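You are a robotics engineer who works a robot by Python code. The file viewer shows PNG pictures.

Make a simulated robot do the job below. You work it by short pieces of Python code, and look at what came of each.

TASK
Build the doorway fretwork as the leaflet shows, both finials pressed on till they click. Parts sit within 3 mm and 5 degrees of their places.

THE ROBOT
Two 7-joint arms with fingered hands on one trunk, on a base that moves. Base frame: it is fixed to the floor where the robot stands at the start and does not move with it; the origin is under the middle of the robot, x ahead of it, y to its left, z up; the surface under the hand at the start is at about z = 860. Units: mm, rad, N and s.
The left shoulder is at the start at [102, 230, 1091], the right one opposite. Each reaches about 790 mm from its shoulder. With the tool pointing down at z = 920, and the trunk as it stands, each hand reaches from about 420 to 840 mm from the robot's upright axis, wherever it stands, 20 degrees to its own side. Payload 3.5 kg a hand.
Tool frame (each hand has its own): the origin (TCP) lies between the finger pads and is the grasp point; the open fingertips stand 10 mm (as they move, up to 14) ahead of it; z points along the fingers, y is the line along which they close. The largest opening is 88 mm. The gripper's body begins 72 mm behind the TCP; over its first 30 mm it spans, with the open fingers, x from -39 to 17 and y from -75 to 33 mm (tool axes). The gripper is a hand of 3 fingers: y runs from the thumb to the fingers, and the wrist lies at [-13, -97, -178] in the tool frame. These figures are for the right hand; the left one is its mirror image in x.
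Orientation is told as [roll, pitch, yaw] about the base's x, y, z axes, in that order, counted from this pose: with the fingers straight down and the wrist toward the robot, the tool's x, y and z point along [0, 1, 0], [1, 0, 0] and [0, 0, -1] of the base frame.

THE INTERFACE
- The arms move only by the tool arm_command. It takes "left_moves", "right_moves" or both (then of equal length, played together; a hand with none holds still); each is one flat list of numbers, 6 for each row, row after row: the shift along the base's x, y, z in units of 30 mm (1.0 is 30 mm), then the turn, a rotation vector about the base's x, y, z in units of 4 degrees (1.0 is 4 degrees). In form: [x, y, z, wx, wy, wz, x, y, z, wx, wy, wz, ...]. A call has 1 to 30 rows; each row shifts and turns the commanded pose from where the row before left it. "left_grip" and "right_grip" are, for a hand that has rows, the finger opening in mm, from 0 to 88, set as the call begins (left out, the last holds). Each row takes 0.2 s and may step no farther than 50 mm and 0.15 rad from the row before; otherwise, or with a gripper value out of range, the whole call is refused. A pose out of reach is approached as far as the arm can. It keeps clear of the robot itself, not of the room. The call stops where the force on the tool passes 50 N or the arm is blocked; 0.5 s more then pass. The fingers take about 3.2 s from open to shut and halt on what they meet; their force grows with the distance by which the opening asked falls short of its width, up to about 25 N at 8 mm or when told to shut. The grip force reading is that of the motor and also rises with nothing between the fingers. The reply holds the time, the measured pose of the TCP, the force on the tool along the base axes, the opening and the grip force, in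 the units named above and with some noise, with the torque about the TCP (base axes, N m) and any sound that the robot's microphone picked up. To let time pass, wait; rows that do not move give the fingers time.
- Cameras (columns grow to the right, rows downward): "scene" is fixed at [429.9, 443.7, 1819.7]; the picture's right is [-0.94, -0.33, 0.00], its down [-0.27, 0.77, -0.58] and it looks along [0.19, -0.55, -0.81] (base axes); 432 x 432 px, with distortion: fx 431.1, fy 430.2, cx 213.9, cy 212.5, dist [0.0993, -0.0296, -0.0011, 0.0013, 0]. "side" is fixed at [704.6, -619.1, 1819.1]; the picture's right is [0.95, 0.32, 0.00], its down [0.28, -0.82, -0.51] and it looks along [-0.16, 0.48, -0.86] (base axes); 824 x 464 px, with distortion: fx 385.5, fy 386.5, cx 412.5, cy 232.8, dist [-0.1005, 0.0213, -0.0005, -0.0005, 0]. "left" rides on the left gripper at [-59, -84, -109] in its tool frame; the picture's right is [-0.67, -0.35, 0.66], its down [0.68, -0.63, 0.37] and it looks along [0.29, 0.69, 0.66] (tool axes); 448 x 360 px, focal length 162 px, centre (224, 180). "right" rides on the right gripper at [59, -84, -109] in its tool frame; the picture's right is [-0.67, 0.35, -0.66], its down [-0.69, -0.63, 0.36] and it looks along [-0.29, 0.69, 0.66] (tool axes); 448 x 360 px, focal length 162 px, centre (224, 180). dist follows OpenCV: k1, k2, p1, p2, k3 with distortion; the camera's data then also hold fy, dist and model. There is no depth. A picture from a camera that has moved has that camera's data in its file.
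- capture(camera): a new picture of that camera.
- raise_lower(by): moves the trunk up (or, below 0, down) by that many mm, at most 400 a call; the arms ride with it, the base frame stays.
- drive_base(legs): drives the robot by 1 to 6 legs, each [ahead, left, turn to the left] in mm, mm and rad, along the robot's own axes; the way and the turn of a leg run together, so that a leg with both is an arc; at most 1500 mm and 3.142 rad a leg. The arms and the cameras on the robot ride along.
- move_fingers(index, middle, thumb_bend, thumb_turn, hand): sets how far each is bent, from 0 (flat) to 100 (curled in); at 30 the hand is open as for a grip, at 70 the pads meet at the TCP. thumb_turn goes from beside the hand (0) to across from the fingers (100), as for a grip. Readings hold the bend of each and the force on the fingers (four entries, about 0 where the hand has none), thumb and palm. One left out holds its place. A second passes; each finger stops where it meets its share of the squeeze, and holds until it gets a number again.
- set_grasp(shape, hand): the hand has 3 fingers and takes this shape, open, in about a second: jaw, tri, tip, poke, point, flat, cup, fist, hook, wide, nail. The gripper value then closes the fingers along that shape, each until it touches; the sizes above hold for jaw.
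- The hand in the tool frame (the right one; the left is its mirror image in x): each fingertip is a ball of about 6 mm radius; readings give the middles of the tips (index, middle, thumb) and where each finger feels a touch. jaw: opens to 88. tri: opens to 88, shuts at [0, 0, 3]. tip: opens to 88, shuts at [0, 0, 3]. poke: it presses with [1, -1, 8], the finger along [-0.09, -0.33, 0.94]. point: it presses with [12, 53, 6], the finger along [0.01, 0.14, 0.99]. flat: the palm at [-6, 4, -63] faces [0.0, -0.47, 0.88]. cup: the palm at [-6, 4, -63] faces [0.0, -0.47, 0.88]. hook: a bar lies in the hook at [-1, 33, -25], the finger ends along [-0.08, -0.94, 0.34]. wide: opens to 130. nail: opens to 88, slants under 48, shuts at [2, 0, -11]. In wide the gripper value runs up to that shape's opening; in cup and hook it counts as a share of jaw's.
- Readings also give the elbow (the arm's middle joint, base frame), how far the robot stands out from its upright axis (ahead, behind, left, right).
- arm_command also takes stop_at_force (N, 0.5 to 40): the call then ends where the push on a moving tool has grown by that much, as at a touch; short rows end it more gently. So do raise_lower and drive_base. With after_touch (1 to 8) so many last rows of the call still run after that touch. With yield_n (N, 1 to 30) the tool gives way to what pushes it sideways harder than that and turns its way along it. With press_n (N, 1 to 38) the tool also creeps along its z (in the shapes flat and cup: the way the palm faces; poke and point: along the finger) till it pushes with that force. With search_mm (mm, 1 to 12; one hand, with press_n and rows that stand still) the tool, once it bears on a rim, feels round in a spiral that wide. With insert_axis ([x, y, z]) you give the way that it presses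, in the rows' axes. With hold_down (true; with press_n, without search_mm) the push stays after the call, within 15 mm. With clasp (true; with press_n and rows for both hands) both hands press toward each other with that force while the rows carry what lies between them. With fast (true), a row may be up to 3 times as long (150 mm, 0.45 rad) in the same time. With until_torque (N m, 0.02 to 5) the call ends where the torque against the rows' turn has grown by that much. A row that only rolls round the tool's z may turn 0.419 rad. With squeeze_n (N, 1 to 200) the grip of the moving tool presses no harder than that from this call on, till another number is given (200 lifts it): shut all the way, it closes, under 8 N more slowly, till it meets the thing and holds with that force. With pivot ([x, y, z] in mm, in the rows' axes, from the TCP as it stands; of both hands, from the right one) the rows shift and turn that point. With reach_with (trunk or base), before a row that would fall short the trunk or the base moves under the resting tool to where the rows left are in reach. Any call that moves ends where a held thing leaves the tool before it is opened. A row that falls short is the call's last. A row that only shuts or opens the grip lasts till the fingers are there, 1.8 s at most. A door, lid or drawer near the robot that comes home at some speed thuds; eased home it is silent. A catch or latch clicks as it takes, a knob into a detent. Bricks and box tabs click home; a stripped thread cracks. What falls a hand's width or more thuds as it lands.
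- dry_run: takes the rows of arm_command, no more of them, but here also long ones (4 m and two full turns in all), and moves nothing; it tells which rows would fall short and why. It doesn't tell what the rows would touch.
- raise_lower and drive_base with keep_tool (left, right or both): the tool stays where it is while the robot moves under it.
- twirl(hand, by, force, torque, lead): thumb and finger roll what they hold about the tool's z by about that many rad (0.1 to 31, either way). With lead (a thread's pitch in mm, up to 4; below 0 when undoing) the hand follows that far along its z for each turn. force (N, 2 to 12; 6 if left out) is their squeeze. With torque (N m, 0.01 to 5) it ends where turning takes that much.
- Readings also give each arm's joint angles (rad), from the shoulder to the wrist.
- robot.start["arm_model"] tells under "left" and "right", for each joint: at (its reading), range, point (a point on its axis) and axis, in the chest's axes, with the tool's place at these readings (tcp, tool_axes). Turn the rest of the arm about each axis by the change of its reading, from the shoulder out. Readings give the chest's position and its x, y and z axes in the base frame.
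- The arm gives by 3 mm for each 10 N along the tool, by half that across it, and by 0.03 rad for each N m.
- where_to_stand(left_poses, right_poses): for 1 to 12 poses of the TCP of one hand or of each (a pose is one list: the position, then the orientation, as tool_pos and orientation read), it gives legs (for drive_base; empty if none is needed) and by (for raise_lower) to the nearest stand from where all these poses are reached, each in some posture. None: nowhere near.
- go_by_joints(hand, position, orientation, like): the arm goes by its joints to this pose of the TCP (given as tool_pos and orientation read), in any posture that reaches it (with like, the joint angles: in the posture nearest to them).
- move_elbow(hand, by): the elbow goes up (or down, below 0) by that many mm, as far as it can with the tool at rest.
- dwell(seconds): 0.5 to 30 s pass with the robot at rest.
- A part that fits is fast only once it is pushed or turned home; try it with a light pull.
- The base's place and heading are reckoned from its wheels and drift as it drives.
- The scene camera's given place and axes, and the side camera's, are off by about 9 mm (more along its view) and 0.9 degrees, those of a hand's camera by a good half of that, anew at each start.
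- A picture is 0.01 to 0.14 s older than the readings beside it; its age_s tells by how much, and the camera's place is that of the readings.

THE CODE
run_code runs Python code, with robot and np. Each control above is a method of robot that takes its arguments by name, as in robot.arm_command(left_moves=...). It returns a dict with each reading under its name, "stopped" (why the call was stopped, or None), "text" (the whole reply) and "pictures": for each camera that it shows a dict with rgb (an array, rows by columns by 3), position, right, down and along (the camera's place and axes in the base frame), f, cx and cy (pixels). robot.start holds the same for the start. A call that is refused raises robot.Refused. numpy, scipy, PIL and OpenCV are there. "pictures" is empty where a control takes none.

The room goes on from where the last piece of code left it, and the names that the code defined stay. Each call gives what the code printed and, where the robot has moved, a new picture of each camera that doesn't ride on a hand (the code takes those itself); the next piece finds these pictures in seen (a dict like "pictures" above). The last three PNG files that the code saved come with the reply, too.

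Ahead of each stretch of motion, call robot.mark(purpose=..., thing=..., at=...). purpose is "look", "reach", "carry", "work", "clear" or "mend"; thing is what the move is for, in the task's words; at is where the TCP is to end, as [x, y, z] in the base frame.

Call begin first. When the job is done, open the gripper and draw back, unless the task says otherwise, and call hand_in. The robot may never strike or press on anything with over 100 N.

Request:
begin()

```text
The code runs in /workdir/runs/start0.
time_s: 0.0
left_tool_pos: [466.1, 38.7, 1128.3]
left_orientation: [0.003, 0.001, 0.001]
left_contact_force: [0.2, -0.7, -0.5]
left_wrist_torque: [0.0, 0.03, -0.01]
left_opening: 87.7
left_grasp_force: 0.2
left_shape: jaw
left_bend: [30.0, 30.0, 30.0, 97.0]
left_finger forces: [0.0, 0.1, 0.1, 0.1, 0.0, 0.0]
left_fingertips: [[-5.6, 49.1, 2.3], [8.8, 50.5, 3.3], [-0.4, -50.4, 1.8]]
left_joint angles: [2.349, 0.969, -1.309, 1.916, 2.232, -1.95, 2.108]
left_elbow: [325.1, 333.8, 1265.4]
right_tool_pos: [411.2, -376.7, 1150.4]
right_orientation: [0.002, 0.001, -0.001]
right_contact_force: [-0.5, -0.4, -0.5]
right_wrist_torque: [0.04, 0.01, -0.02]
right_opening: 87.9
right_grasp_force: 0.0
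right_shape: jaw
right_bend: [30.0, 30.0, 30.0, 97.0]
right_finger forces: [0.0, 0.1, 0.0, 0.1, 0.1, 0.1]
right_fingertips: [[5.2, 49.1, 1.8], [-9.9, 49.6, 2.7], [0.1, -50.0, 1.1]]
right_joint angles: [0.946, 2.428, -0.333, 1.981, 2.581, -1.29, 0.703]
right_elbow: [37.7, -453.6, 1268.3]
trunk travel left (down, up): [-153.0, 301.0]
robot x, y, heading: [-1.1, 1.1, -0.002]
stands out: [530.0, 234.0, 388.0, 530.0]
chest position: [44.7, -0.3, 1070.3]
chest axes: [[0.9709, 0.0002, -0.2396], [0.0, 1.0, 0.001], [0.2396, -0.001, 0.9709]]
at 0 s; pictures: scene, side
```

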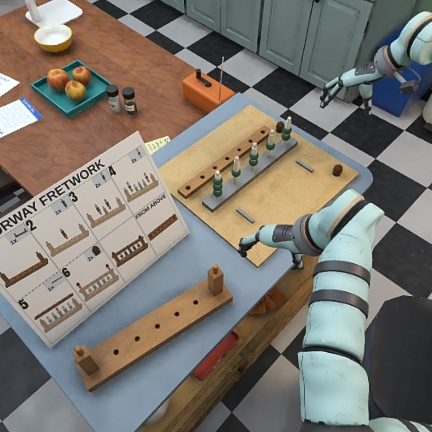

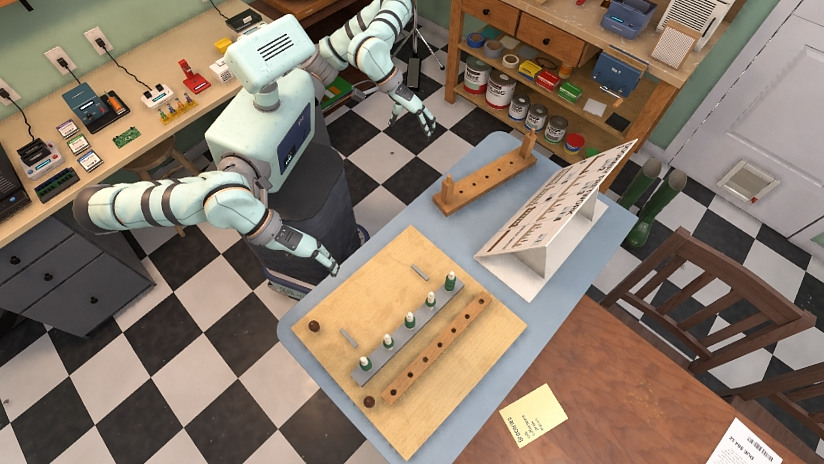

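```python
import cv2, numpy as np
from PIL import Image
print(robot.start.keys())
P={}
for c in ['scene','side','left','right']:
    r=robot.capture(camera=c)
    P[c]=r['pictures'][c]
    print(c,{k:v for k,v in P[c].items() if k!='rgb'})
def sv(img,name,s=1,box=None):
    if box is not None:
        x0,y0,x1,y1=box; img=img[y0:y1,x0:x1]
    img=cv2.resize(np.ascontiguousarray(img),None,fx=s,fy=s,interpolation=cv2.INTER_CUBIC)
    Image.fromarray(np.clip(img,0,255).astype(np.uint8)).save(name)
sv(P['scene']['rgb'],'a.png',5,(0,120,200,360))
sv(P['left']['rgb'],'b.png',2)
sv(P['right']['rgb'],'c.png',2)
print(robot.start['arm_model'])
```

```text
dict_keys(['stopped', 'text', 'time_s', 'left_tool_pos', 'left_orientation', 'left_contact_force', 'left_wrist_torque', 'left_opening', 'left_grasp_force', 'left_shape', 'left_bend', 'left_finger forces', 'left_fingertips', 'left_joint angles', 'left_elbow', 'right_tool_pos', 'right_orientation', 'right_contact_force', 'right_wrist_torque', 'right_opening', 'right_grasp_force', 'right_shape', 'right_bend', 'right_finger forces', 'right_fingertips', 'right_joint angles', 'right_elbow', 'trunk travel left (down, up)', 'robot x, y, heading', 'stands out', 'chest position', 'chest axes', 'pictures', 'arm_model'])
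scene {'position': array([ 429.9,  443.7, 1819.7]), 'right': array([-0.9443, -0.329 ,  0.    ]), 'down': array([-0.2673,  0.7674, -0.5828]), 'along': array([ 0.1917, -0.5503, -0.8126]), 'f': 431.1, 'cx': 213.9, 'cy': 212.5, 'fy': 430.2, 'dist': array([ 0.0993, -0.0296, -0.0011,  0.0013,  0.    ]), 'model': 'radial', 'age_s': 0.105}
side {'position': array([ 704.6, -619.1, 1819.1]), 'right': array([0.9467, 0.3222, 0.    ]), 'down': array([ 0.2777, -0.8157, -0.5075]), 'along': array([-0.1635,  0.4804, -0.8617]), 'f': 385.5, 'cx': 412.5, 'cy': 232.8, 'fy': 386.5, 'dist': array([-0.1005,  0.0213, -0.0005, -0.0005,  0.    ]), 'model': 'radial', 'age_s': 0.118}
left {'position': array([ 381.4,  -20.8, 1238. ]), 'right': array([-0.3506, -0.6695, -0.6549]), 'down': array([-0.6287,  0.6865, -0.3654]), 'along': array([ 0.6942,  0.2836, -0.6615]), 'f': 161.9, 'cx': 224.0, 'cy': 180.0, 'age_s': 0.046}
right {'position': array([ 327.5, -318.4, 1261. ]), 'right': array([ 0.3499, -0.6708,  0.6539]), 'down': array([-0.6295, -0.6854, -0.3662]), 'along': array([ 0.6938, -0.2835, -0.6621]), 'f': 161.9, 'cx': 224.0, 'cy': 180.0, 'age_s': 0.021}
{'left': {'at': [2.34939, 0.96866, -1.30952, 1.91602, 2.23175, -1.94901, 2.10853], 'range': [[-1.15192, 2.96706], [-0.40143, 2.56563], [-2.56563, 2.56563], [0.03491, 2.51327], [-2.86234, 2.86234], [-2.86234, 2.86234], [-3.00197, 3.00197]], 'point': [[36.6, 174.1, 0.5], [50.7, 231.5, 32.8], [101.0, 270.3, 97.1], [225.4, 334.9, 257.1], [246.7, 246.7, 288.5], [254.6, 53.4, 306.7], [297.3, 53.3, 272.0]], 'axis': [[0.0006, -0.9556, -0.2946], [-0.7043, -0.2096, 0.6783], [-0.5566, -0.4299, -0.7109], [0.7942, -0.0244, -0.6072], [-0.041, 0.9948, -0.0935], [-0.8571, 0.4427, -0.2634], [-0.7769, 0.0003, 0.6297]], 'slides': [False, False, False, False, False, False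, False], 'tcp': [391.6, 40.6, 157.5], 'tool_axes': [[-0.0005, 1.0, -0.0012], [0.9704, 0.0008, 0.2415], [0.2415, -0.001, -0.9704]]}, 'right': {'at': [0.94632, 2.42705, -0.33388, 1.98008, 2.58169, -1.28893, 0.70267], 'range': [[-1.15192, 2.96706], [-0.40143, 2.56563], [-2.56563, 2.56563], [0.03491, 2.51327], [-2.86234, 2.86234], [-2.86234, 2.86234], [-3.00197, 3.00197]], 'point': [[36.6, -171.9, 0.8], [52.7, -236.9, 8.8], [13.8, -301.9, 58.1], [-54.5, -453.1, 191.2], [23.9, -444.7, 246.0], [195.6, -386.7, 316.2], [238.3, -386.7, 281.5]], 'axis': [[-0.0011, -0.9551, 0.2964], [-0.5824, -0.2404, -0.7766], [-0.4302, -0.7194, 0.5453], [-0.4607, 0.6945, 0.5527], [0.8834, 0.2987, 0.3611], [0.7405, -0.6612, 0.1205], [0.777, -0.0011, -0.6295]], 'slides': [False, False, False, False, False, False, False], 'tcp': [332.6, -374.2, 167.0], 'tool_axes': [[0.0007, 1.0, -0.0009], [0.9704, -0.0004, 0.2417], [0.2417, -0.001, -0.9704]]}}
at 0 s; pictures: a.png, b.png, c.png
```

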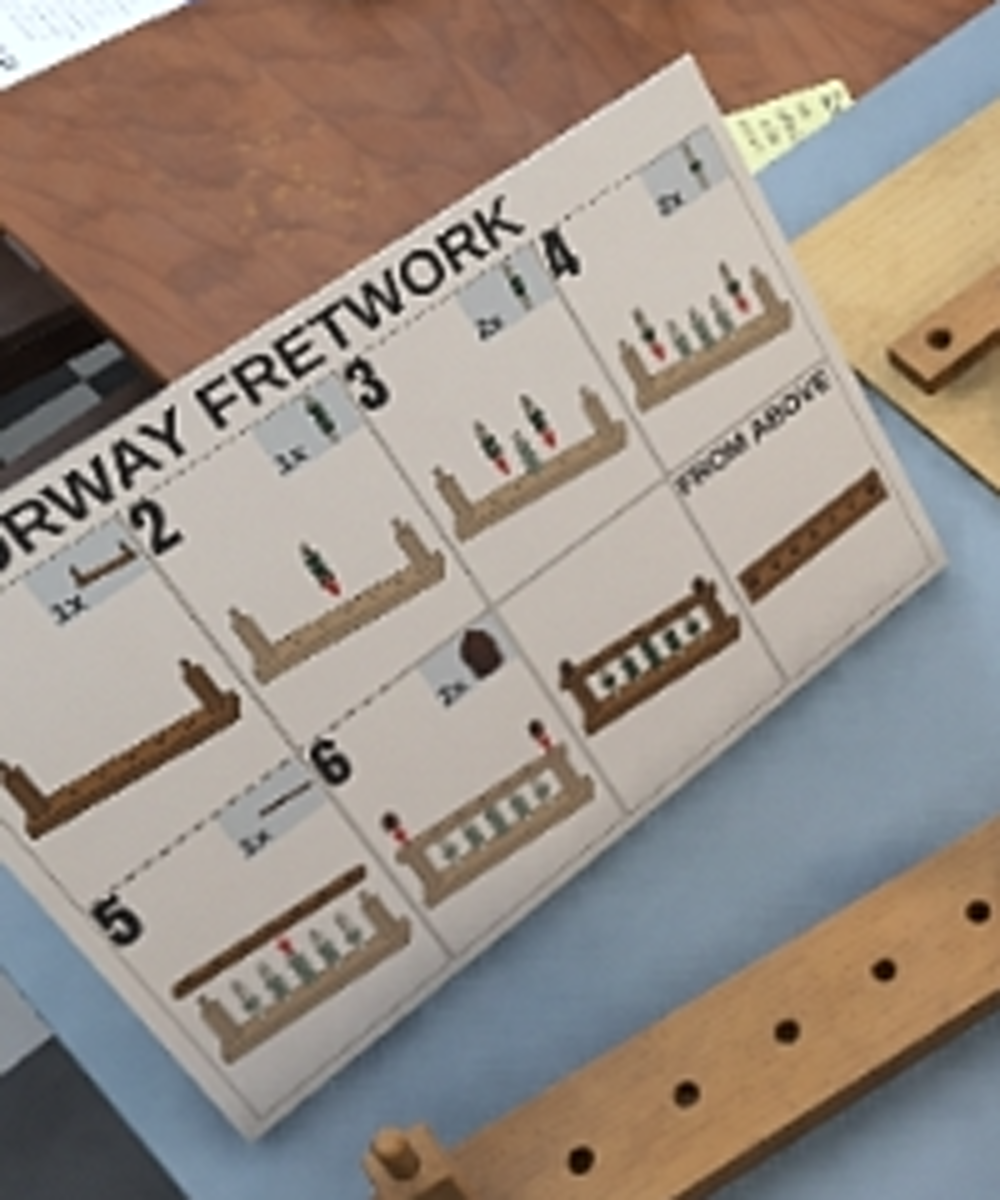

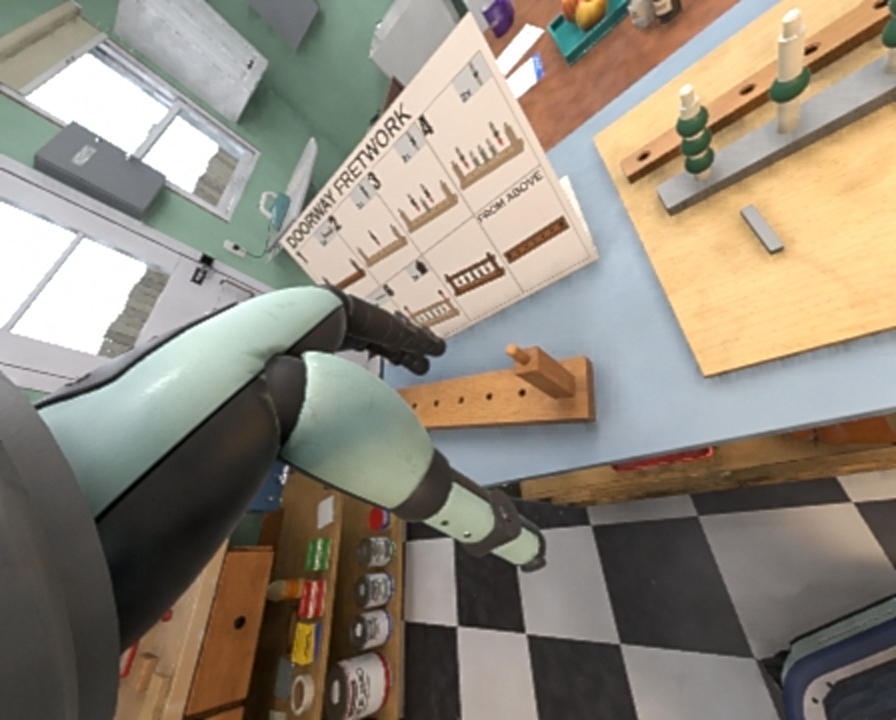

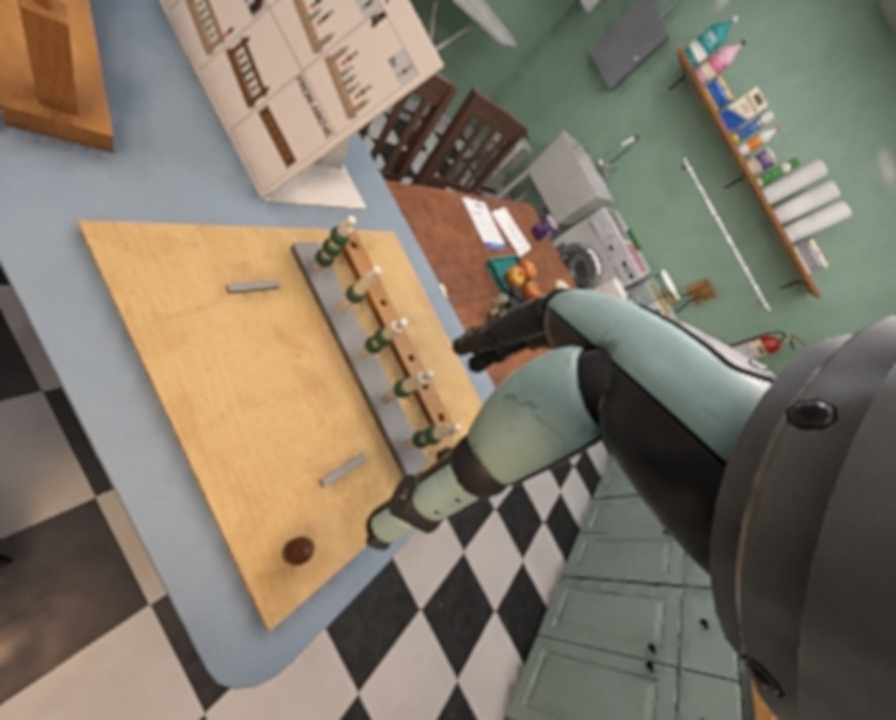

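```python
def cap(c,n=1):
    ims=[];
    for i in range(n):
        r=robot.capture(camera=c); p=r['pictures'][c]; ims.append(p['rgb'].astype(np.float32))
    p=dict(p); p['rgb']=np.mean(ims,0); return p
for c in ['scene','side','left','right']:
    P[c]=cap(c,8)
P0=dict(P)
sv(P['scene']['rgb'],'a.png',6,(160,100,360,240))
sv(P['side']['rgb'],'b.png',5,(290,250,510,420))
sv(P['left']['rgb'],'c.png',6,(130,0,310,180))
```

```text
at 0 s; pictures: a.png, b.png, c.png
```

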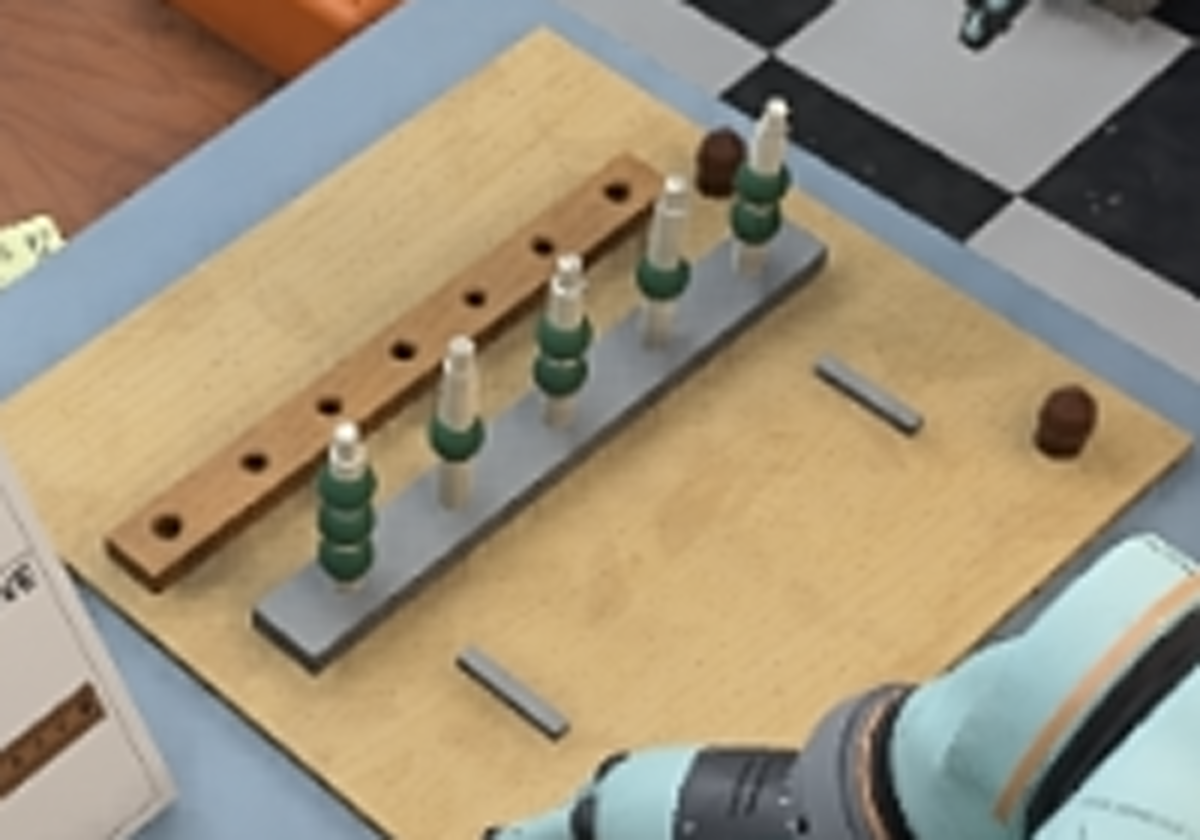

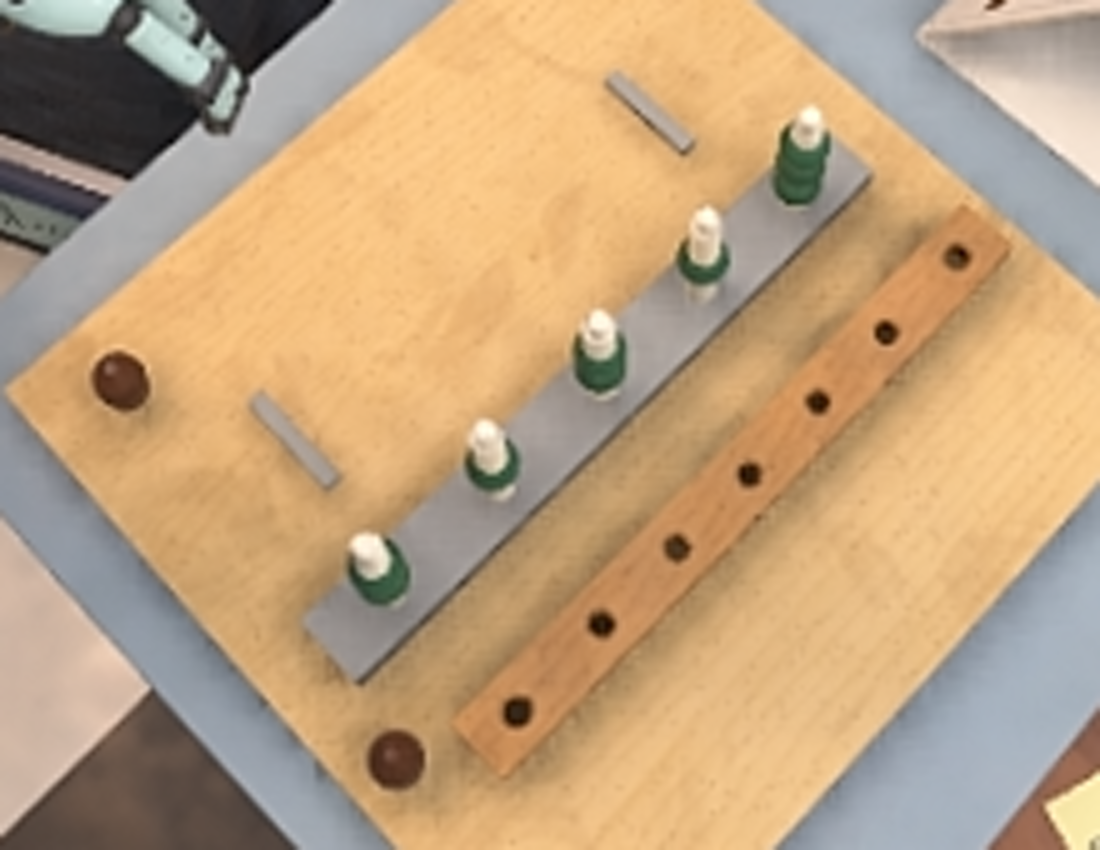

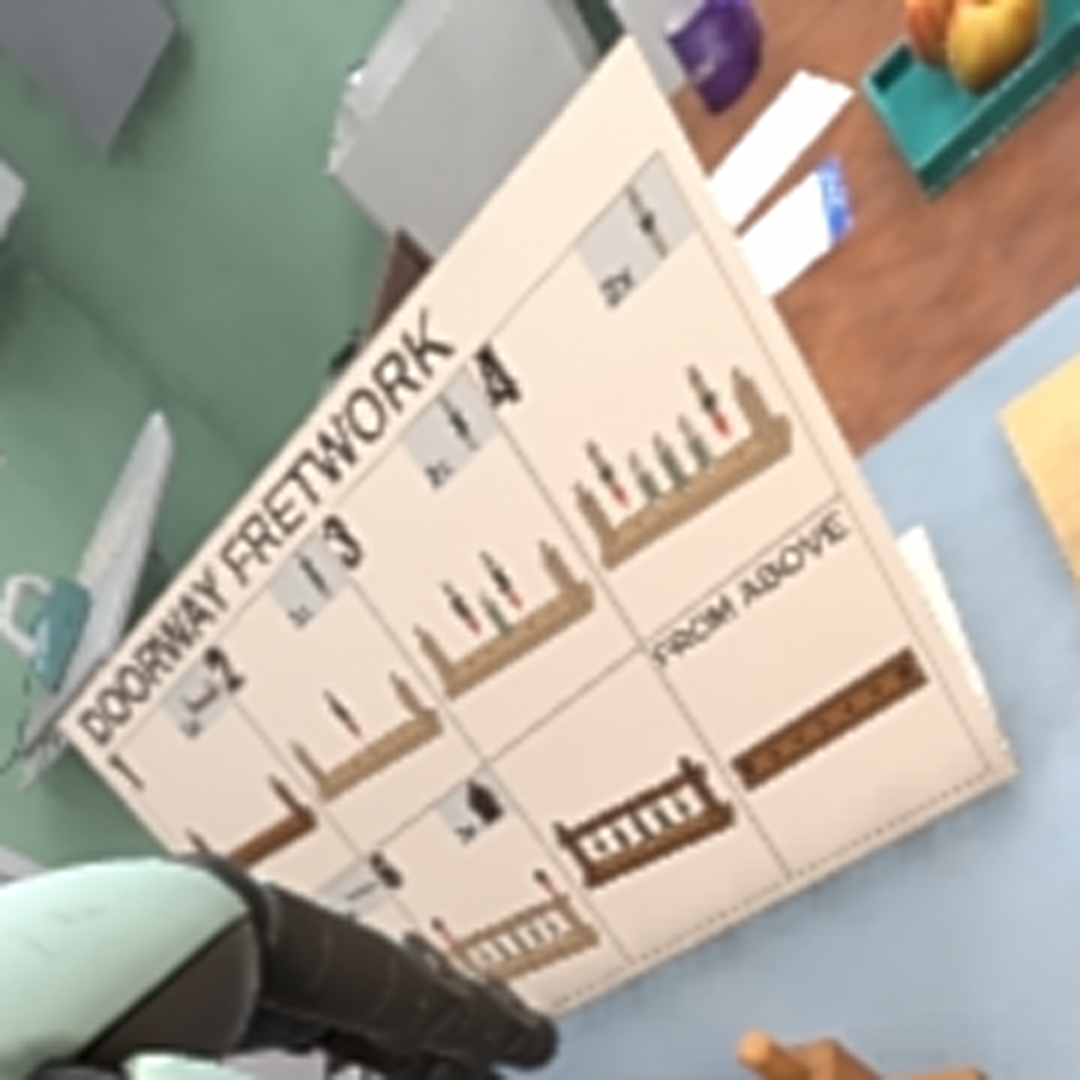

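```python
img=P['scene']['rgb']
# leaflet corners in the scene picture
tr=np.array([688/5,120+55/5]); br=np.array([945/5,120+565/5]); bl=np.array([250/5,120+1140/5])
def inter(a,b,c,d):
    l1=np.cross(np.r_[a,1],np.r_[b,1]); l2=np.cross(np.r_[c,1],np.r_[d,1]); p=np.cross(l1,l2); return p[:2]/p[2]
tl=inter(tr,[0,120+492/5],bl,[0,120+850/5])
H=cv2.getPerspectiveTransform(np.float32([tl,tr,br,bl]),np.float32([[0,0],[1400,0],[1400,900],[0,900]]))
sv(cv2.warpPerspective(img,H,(1400,900),flags=cv2.INTER_CUBIC),'a.png')
sv(P['scene']['rgb'],'b.png',6,(60,255,245,400))
sv(P['side']['rgb'],'c.png',8,(420,120,550,225))
```

```text
at 0 s; pictures: a.png, b.png, c.png
```

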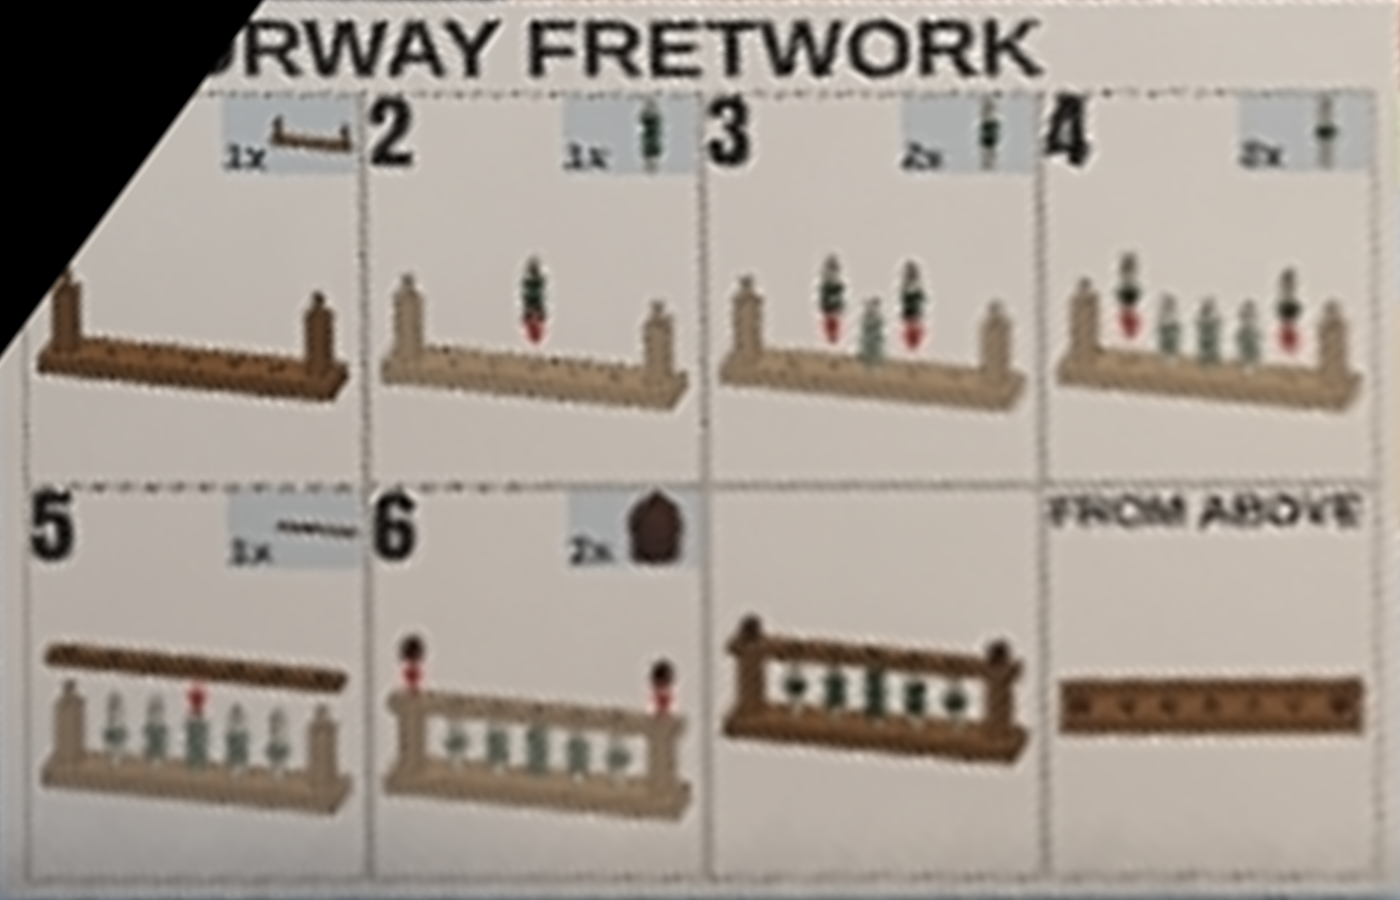

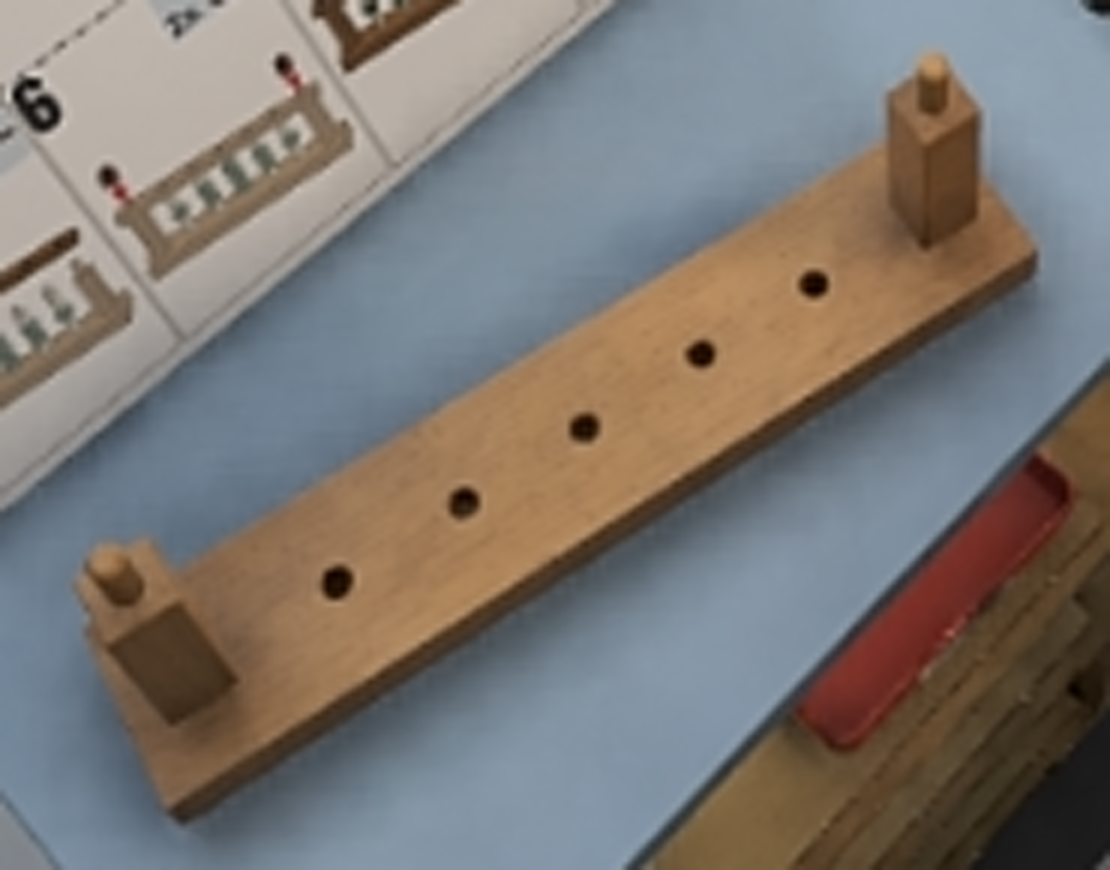

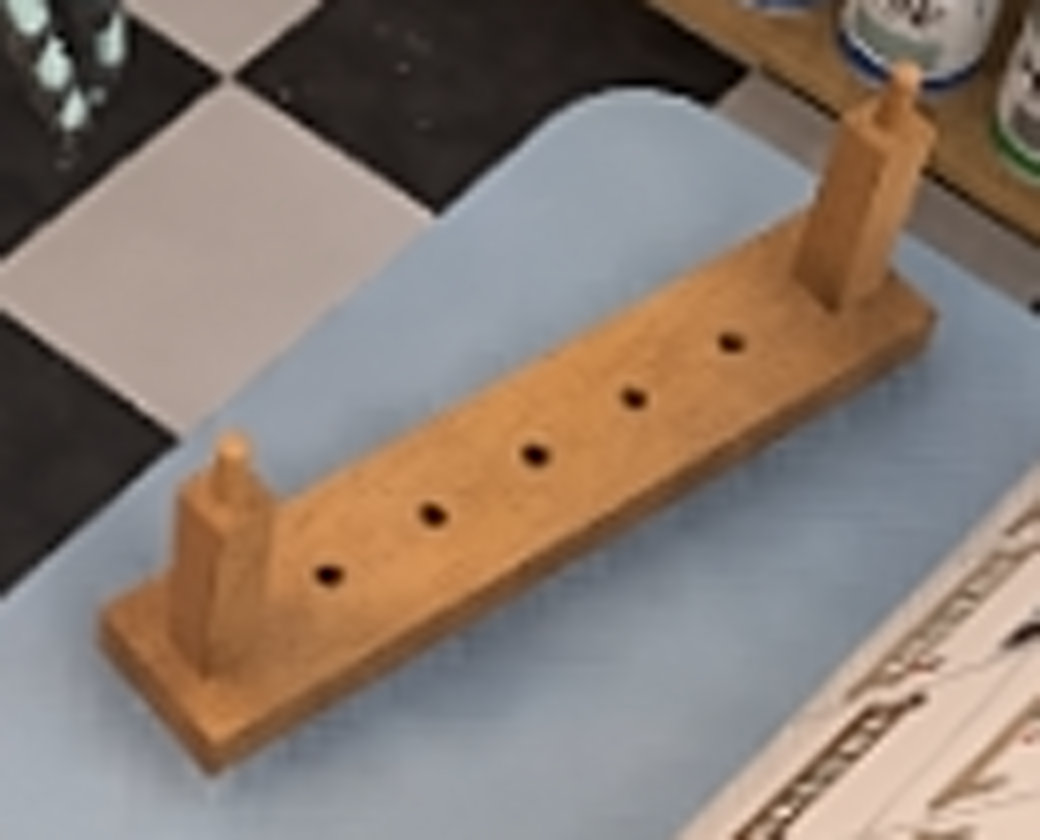

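```python
sv(P['left']['rgb'],'a.png',8,(190,150,320,230))
sv(P['left']['rgb'],'b.png',6,(285,0,448,195))
sv(P['right']['rgb'],'c.png',5,(30,95,250,325))
```

```text
at 0 s; pictures: a.png, b.png, c.png
```

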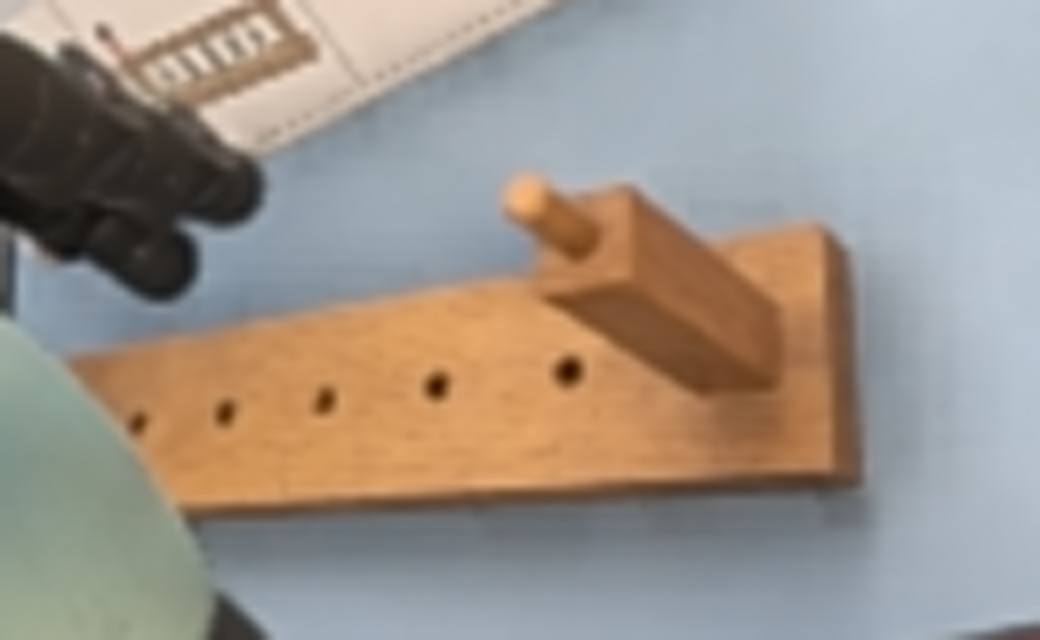

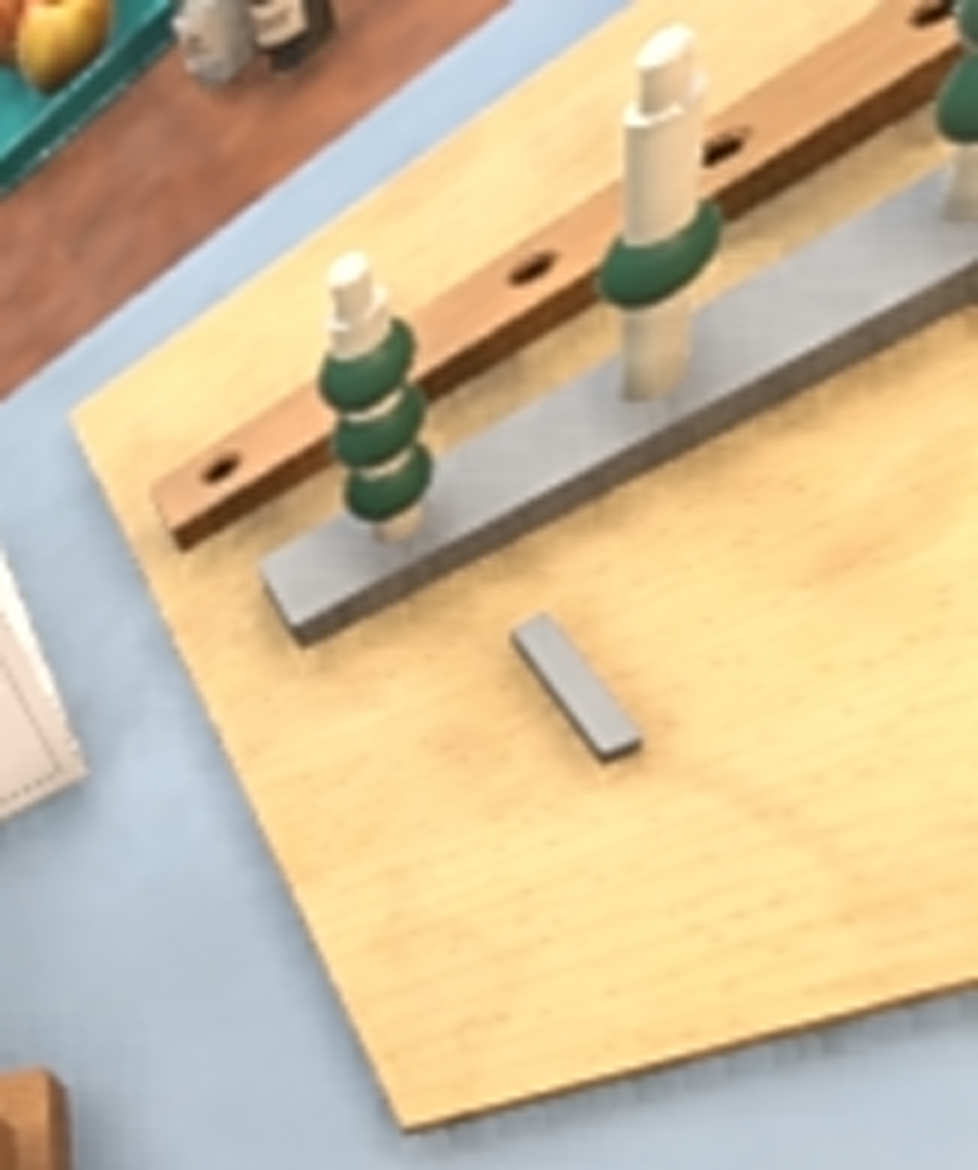

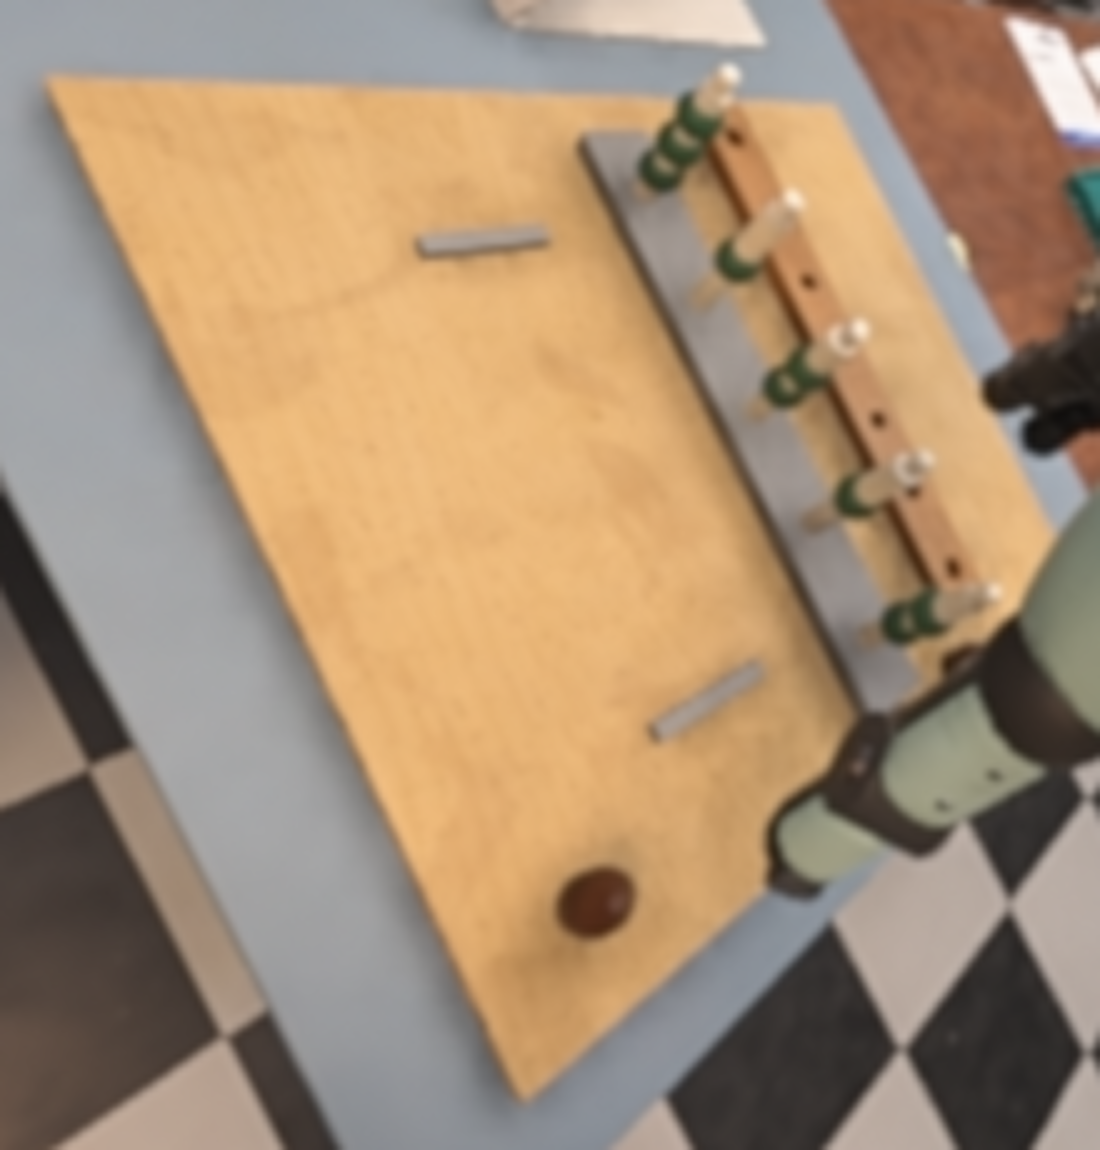

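```python
from scipy.spatial.transform import Rotation as Ro
from scipy.optimize import least_squares
PICS={}; OBS=[]
def addpic(id,cam,p): 
    p=dict(p); p['cam']=cam; PICS[id]=p
for c in P0: addpic(c+'0',c,P0[c])
CAL={c:np.zeros(6) for c in ['scene','side','left','right']}
def campose(p,cal=None):
    d=(cal or CAL)[p['cam']]
    R=np.array([p['right'],p['down'],p['along']]).T
    U,_,Vt=np.linalg.svd(R); R=U@Vt
    return p['position']+R@d[:3], R@Ro.from_rotvec(d[3:]).as_matrix()
def proj(p,X,cal=None,pose=None):
    C,R=pose if pose is not None else campose(p,cal)
    q=(np.atleast_2d(X)-C)@R; x=q[:,0]/q[:,2]; y=q[:,1]/q[:,2]
    if 'dist' in p:
        k1,k2,p1,p2,k3=p['dist']; r2=x*x+y*y; g=1+k1*r2+k2*r2*r2
        x,y=x*g+2*p1*x*y+p2*(r2+2*x*x), y*g+p1*(r2+2*y*y)+2*p2*x*y
    o=np.c_[p['f']*x+p['cx'],p.get('fy',p['f'])*y+p['cy']]
    return o if np.ndim(X)>1 else o[0]
def ray(p,uv):
    C,R=campose(p)
    K=np.array([[p['f'],0,p['cx']],[0,p.get('fy',p['f']),p['cy']],[0,0,1]])
    n=cv2.undistortPoints(np.array([[uv]],float),K,np.array(p.get('dist',np.zeros(5)),float))[0,0]
    d=R@np.r_[n,1]; return C,d/np.linalg.norm(d)
def onz(p,uv,z):
    C,d=ray(p,uv); return C+d*(z-C[2])/d[2]
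def tri(l):
    A=np.zeros((3,3));b=np.zeros(3)
    for p,uv in l:
        C,d=ray(p,uv); M=np.eye(3)-np.outer(d,d); A+=M; b+=M@C
    return np.linalg.solve(A,b)
def add(id,org,s,d,sig=0.4):
    for k,v in d.items(): OBS.append((id,k,np.array(org)+np.array(v)/s,sig if k[0] in 'ht' else sig*1.6))
add('scene0',(160,100),6,dict(t0=(166,526),t1=(254,461),t2=(329,405),t3=(403,350),t4=(475,298),t5=(543,246),t6=(617,190),s1=(346,430),s2=(461,344),s3=(569,262),s4=(676,182),s5=(777,105),mNR=(1193,440),rFL=(252,611),rNL=(314,655),rNR=(828,250),g1=(512,690),g2=(868,392)),0.25)
add('side0',(290,250),5,dict(t0=(957,257),t1=(886,332),t2=(818,402),t3=(749,474),t4=(677,548),t5=(601,624),t6=(517,712),s1=(810,117),s2=(707,218),s3=(599,321),s4=(485,431),s5=(367,544),mNR=(5,390),rFL=(873,175),rNR=(303,622),g1=(650,111),g2=(295,439)),0.25)
add('scene0',(60,255),6,dict(h1=(337,582),h2=(463,502),h3=(584,427),h4=(701,354),h5=(814,284),pL=(105,562),pR=(933,68),bNR=(1038,250)),0.25)
add('side0',(420,120),8,dict(h1=(731,343),h2=(634,398),h3=(535,455),h4=(432,514),h5=(328,575),pL=(906,72),pR=(232,446),bNR=(100,617),bFR=(213,745)),0.25)
add('left0',(190,150),8,dict(h1=(138,423),h2=(225,412),h3=(324,400),h4=(436,386),h5=(568,370),pR=(526,197),bNR=(833,470),bFR=(823,226)),0.25)
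add('left0',(285,0),6,dict(t0=(221,467),t2=(532,268),t3=(723,148),s1=(349,266),s2=(667,46),mFL=(70,412),mNL=(405,1128),rFL=(261,568),rNL=(297,626),g1=(577,683)),0.3)
add('right0',(30,95),5,dict(mNL=(48,76),mFL=(835,104),mNR=(527,1102),t0=(735,135),t2=(809,280),t4=(878,419),t6=(953,567),s1=(730,73),s2=(794,200),s3=(860,328),s4=(926,460),s5=(992,593),rNL=(584,135),g1=(484,239),g2=(709,699)),0.3)
PT={}
def BA(extra=None,verbose=True):
    global CAL
    names=sorted({o[1] for o in OBS if sum(1 for q in OBS if q[1]==o[1])>1})
    for n in names:
        if n not in PT: PT[n]=tri([(PICS[o[0]],o[2]) for o in OBS if o[1]==n])
    cams=list(CAL); obs=[o for o in OBS if o[1] in names]
    ids=sorted({o[0] for o in obs}); hids=[i for i in ids if PICS[i]['cam'] in('left','right')]
    x0=np.r_[np.concatenate([CAL[c] for c in cams]),np.concatenate([PT[n] for n in names]),np.zeros(6*len(hids))]
    G={i:[o for o in obs if o[0]==i] for i in ids}
    def unp(x):
        k=24+3*len(names)
        return {c:x[6*i:6*i+6] for i,c in enumerate(cams)},{n:x[24+3*i:27+3*i] for i,n in enumerate(names)},{h:x[k+6*i:k+6*i+6] for i,h in enumerate(hids)}
    def res(x,split=False):
        cal,pt,nz=unp(x); r=[]; D={}
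        for i in ids:
            C,R=campose(PICS[i],cal)
            if i in nz: C=C+nz[i][:3]; R=Ro.from_rotvec(nz[i][3:]).as_matrix()@R
            e=proj(PICS[i],np.array([pt[o[1]] for o in G[i]]),pose=(C,R))-np.array([o[2] for o in G[i]])
            D[i]=e; r.append((e/np.array([o[3] for o in G[i]])[:,None]).ravel())
        if split: return D
        for c in cams:
            s=np.r_[5,5,8,[0.009]*3] if c in('scene','side') else np.r_[3,3,4,[0.005]*3]
            r.append(cal[c]/s)
        for h in hids: r.append(nz[h]/np.r_[[0.3]*3,[0.001]*3])
        if extra: r.append(extra(cal,pt))
        return np.concatenate(r)
    s=least_squares(res,x0,x_scale='jac',loss='soft_l1',f_scale=2)
    cal,pt,nz=unp(s.x); CAL.update(cal); PT.update(pt)
    sd=np.sqrt(np.diag(np.linalg.inv(s.jac.T@s.jac))); sc,sp,_=unp(sd)
    D=res(s.x,True)
    if verbose:
        for c in cams: print(c,np.round(cal[c][:3],1),np.round(np.degrees(cal[c][3:]),2),'sd',np.round(sc[c][:3],1))
        for n in names: print(n,np.round(pt[n],1),np.round(sp[n],1))
        for i in ids:
            print(i,'rms',np.round(np.sqrt((D[i]**2).mean()),2),[(o[1],np.round(e,1).tolist()) for o,e in zip(G[i],D[i]) if np.abs(e).max()>2.5*o[3]])
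def extra0(cal,pt):
    r=[]
    hz=[pt['h%d'%i][2] for i in range(1,6)]; r+=list((hz-np.mean(hz))/0.2)
    tz=[pt['t%d'%i][2] for i in range(7)]; r+=list((tz-np.mean(tz))/0.2)
    mz=[pt[k][2] for k in('mNL','mNR','mFL')]; r+=list((mz-np.mean(mz))/0.5)
    r.append((pt['pL'][2]-pt['pR'][2])/0.5)
    return np.array(r)
np.set_printoptions(suppress=True,precision=2,linewidth=160)
BA(extra0)
```

```text
scene [ 0.9 -0.3  5.8] [ 0.03 -0.31 -0.16] sd [3.7 3.5 5.7]
side [ 0.6 -4.2 -1.3] [-0.61 -0.69 -0.18] sd [3.6 3.9 5.3]
left [-1.   0.3  7.2] [-0.41 -0.24  0.24] sd [2.3 2.3 3.1]
right [ 1.7  2.5 -2.8] [-0.35  0.27  0.11] sd [2.4 2.6 2.9]
bFR [590.1 -17.4 886.1] [3.4 2.7 4.5]
bNR [533.8  24.6 885.3] [3.2 2.7 4.5]
g1 [ 575.4 -214.1  876.7] [3.2 2.5 4.3]
g2 [ 466.7 -439.1  876.6] [3.1 3.2 4.5]
h1 [729.  227.6 888.4] [4.1 3.7 4.3]
h2 [699.2 187.4 888.4] [3.9 3.4 4.3]
h3 [669.3 147.5 888.4] [3.7 3.2 4.3]
h4 [639.4 107.4 888.4] [3.6 3.  4.3]
h5 [609.5  67.2 888.4] [3.4 2.8 4.3]
mFL [ 881.2 -263.   870. ] [5.7 3.3 4.4]
mNL [503.2 -79.8 869.9] [3.1 2.6 4.4]
mNR [ 316.2 -466.1  870.1] [3.1 3.4 4.4]
pL [ 762.   271.7 1004.2] [4.2 3.9 3.6]
pR [ 576.5   23.2 1004.1] [3.1 2.6 3.6]
rFL [ 698.6 -213.2  882.7] [3.7 2.7 4.3]
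rNL [ 663.6 -197.6  884. ] [3.6 2.7 4.4]
rNR [ 506.8 -519.3  883.4] [3.3 3.7 4.6]
s1 [ 663.5 -240.5  990.1] [3.4 2.5 3.6]
s2 [ 633.3 -303.5  989.4] [3.3 2.7 3.6]
s3 [ 602.9 -366.1  989.9] [3.2 2.8 3.7]
s4 [ 572.1 -429.3  989.9] [3.1 3.1 3.7]
s5 [ 541.7 -491.8  990.2] [3.1 3.4 3.7]
t0 [ 751.9 -243.8  886.3] [3.9 2.7 4.2]
t1 [ 727.7 -293.8  886.3] [3.8 2.8 4.2]
t2 [ 706.1 -338.7  886.3] [3.7 2.9 4.2]
t3 [ 684.  -383.8  886.3] [3.6 3.1 4.2]
t4 [ 662.1 -428.5  886.3] [3.6 3.2 4.2]
t5 [ 640.1 -473.5  886.3] [3.5 3.4 4.2]
t6 [ 616.6 -523.4  886.3] [3.5 3.6 4.2]
left0 rms 0.16 []
right0 rms 0.18 []
scene0 rms 0.11 []
side0 rms 0.12 []
at 0 s; pictures: none, as the robot has not moved
```

```python
R0=np.array([[0,1,0],[1,0,0],[0,0,-1.]]).T
def Rt(o): return Ro.from_euler('xyz',o).as_matrix()@R0
def avgstate(n=6):
    rs=[robot.capture(camera='left') for i in range(n)]
    return {k:np.mean([r[k] for r in rs],0) for k in rs[0] if k not in('stopped','text','pictures') and not isinstance(rs[0][k],(str,dict))}
S0=avgstate(10)
for k in S0: print(k,np.round(S0[k],4).tolist())
def overlay(p,pts,box,s,name,rad=None):
    x0,y0,x1,y1=box; im=cv2.resize(np.ascontiguousarray(p['rgb'][y0:y1,x0:x1]),None,fx=s,fy=s,interpolation=cv2.INTER_CUBIC)
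    im=np.clip(im,0,255).astype(np.uint8).copy()
    C,R=campose(p)
    for X in pts:
        u=(proj(p,np.array(X))-[x0,y0])*s
        cv2.circle(im,(int(u[0]),int(u[1])),2,(255,0,0),-1)
        if rad:
            d=np.array(X)-C; d/=np.linalg.norm(d); a=np.cross(d,[0.1,0.2,1]); a/=np.linalg.norm(a); b=np.cross(d,a)
            q=(proj(p,np.array([X+rad*(a*np.cos(t)+b*np.sin(t)) for t in np.linspace(0,6.283,40)]))-[x0,y0])*s
            for w in q: cv2.circle(im,(int(w[0]),int(w[1])),1,(255,0,0),-1)
    if name: Image.fromarray(im).save(name)
    return im
tipsL=S0['left_tool_pos']+S0['left_fingertips']@Rt(S0['left_orientation']).T
tipsR=S0['right_tool_pos']+S0['right_fingertips']@Rt(S0['right_orientation']).T
overlay(PICS['left0'],tipsL,(180,150,290,300),7,'a.png',6)
ims=[]
for id,t in [('scene0',tipsL),('scene0',tipsR),('side0',tipsL),('side0',tipsR)]:
    c=proj(PICS[id],(t[0]+t[2])/2).astype(int)
    ims.append(overlay(PICS[id],t,(c[0]-36,c[1]-30,c[0]+36,c[1]+30),8,None,6))
Image.fromarray(np.vstack([np.hstack(ims[:2]),np.hstack(ims[2:])])).save('b.png')
U=np.array([0.436,0.9,0]);N=np.array([0.9,-0.436,0])
for nm,uv,z in [('table edge',(300,231),865),('table edge',(447,205),865),('shelf',(265,251),150),('shelf',(447,222),150),('robot base',(393,325),250),('robot base',(447,303),250)]:
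    X=onz(PICS['left0'],uv,z); print(nm,X,X@U,X@N)
fA=tri([(PICS['scene0'],(160+1067/6,100+415/6)),(PICS['side0'],(290+121/5,250+380/5)),(PICS['right0'],(30+598/5,95+901/5))])
fB=tri([(PICS['scene0'],(160+720/6,100+157/6)),(PICS['side0'],(290+396/5,250+759/5))])
print(fA,fB)
poses=[[663,-240,965,0,0,-0.45],[542,-492,965,0,0,-0.45],[684,-384,878,0,0,-0.45],[*fA,0,0,-0.45],[*fB,0,0,-0.45],[762,272,1040,0,0,-0.64],[576,23,1000,0,0,-0.64],[669,147,1100,0,0,-0.64]]
print(robot.where_to_stand(left_poses=poses)['text'])
print(robot.where_to_stand(right_poses=poses)['text'])
```

```text
Traceback (most recent call last):
  File "code6", line 22, in <module>
    tipsL=S0['left_tool_pos']+S0['left_fingertips']@Rt(S0['left_orientation']).T
          ~~^^^^^^^^^^^^^^^^^
KeyError: 'left_tool_pos'
at 0 s; pictures: none, as the robot has not moved
```

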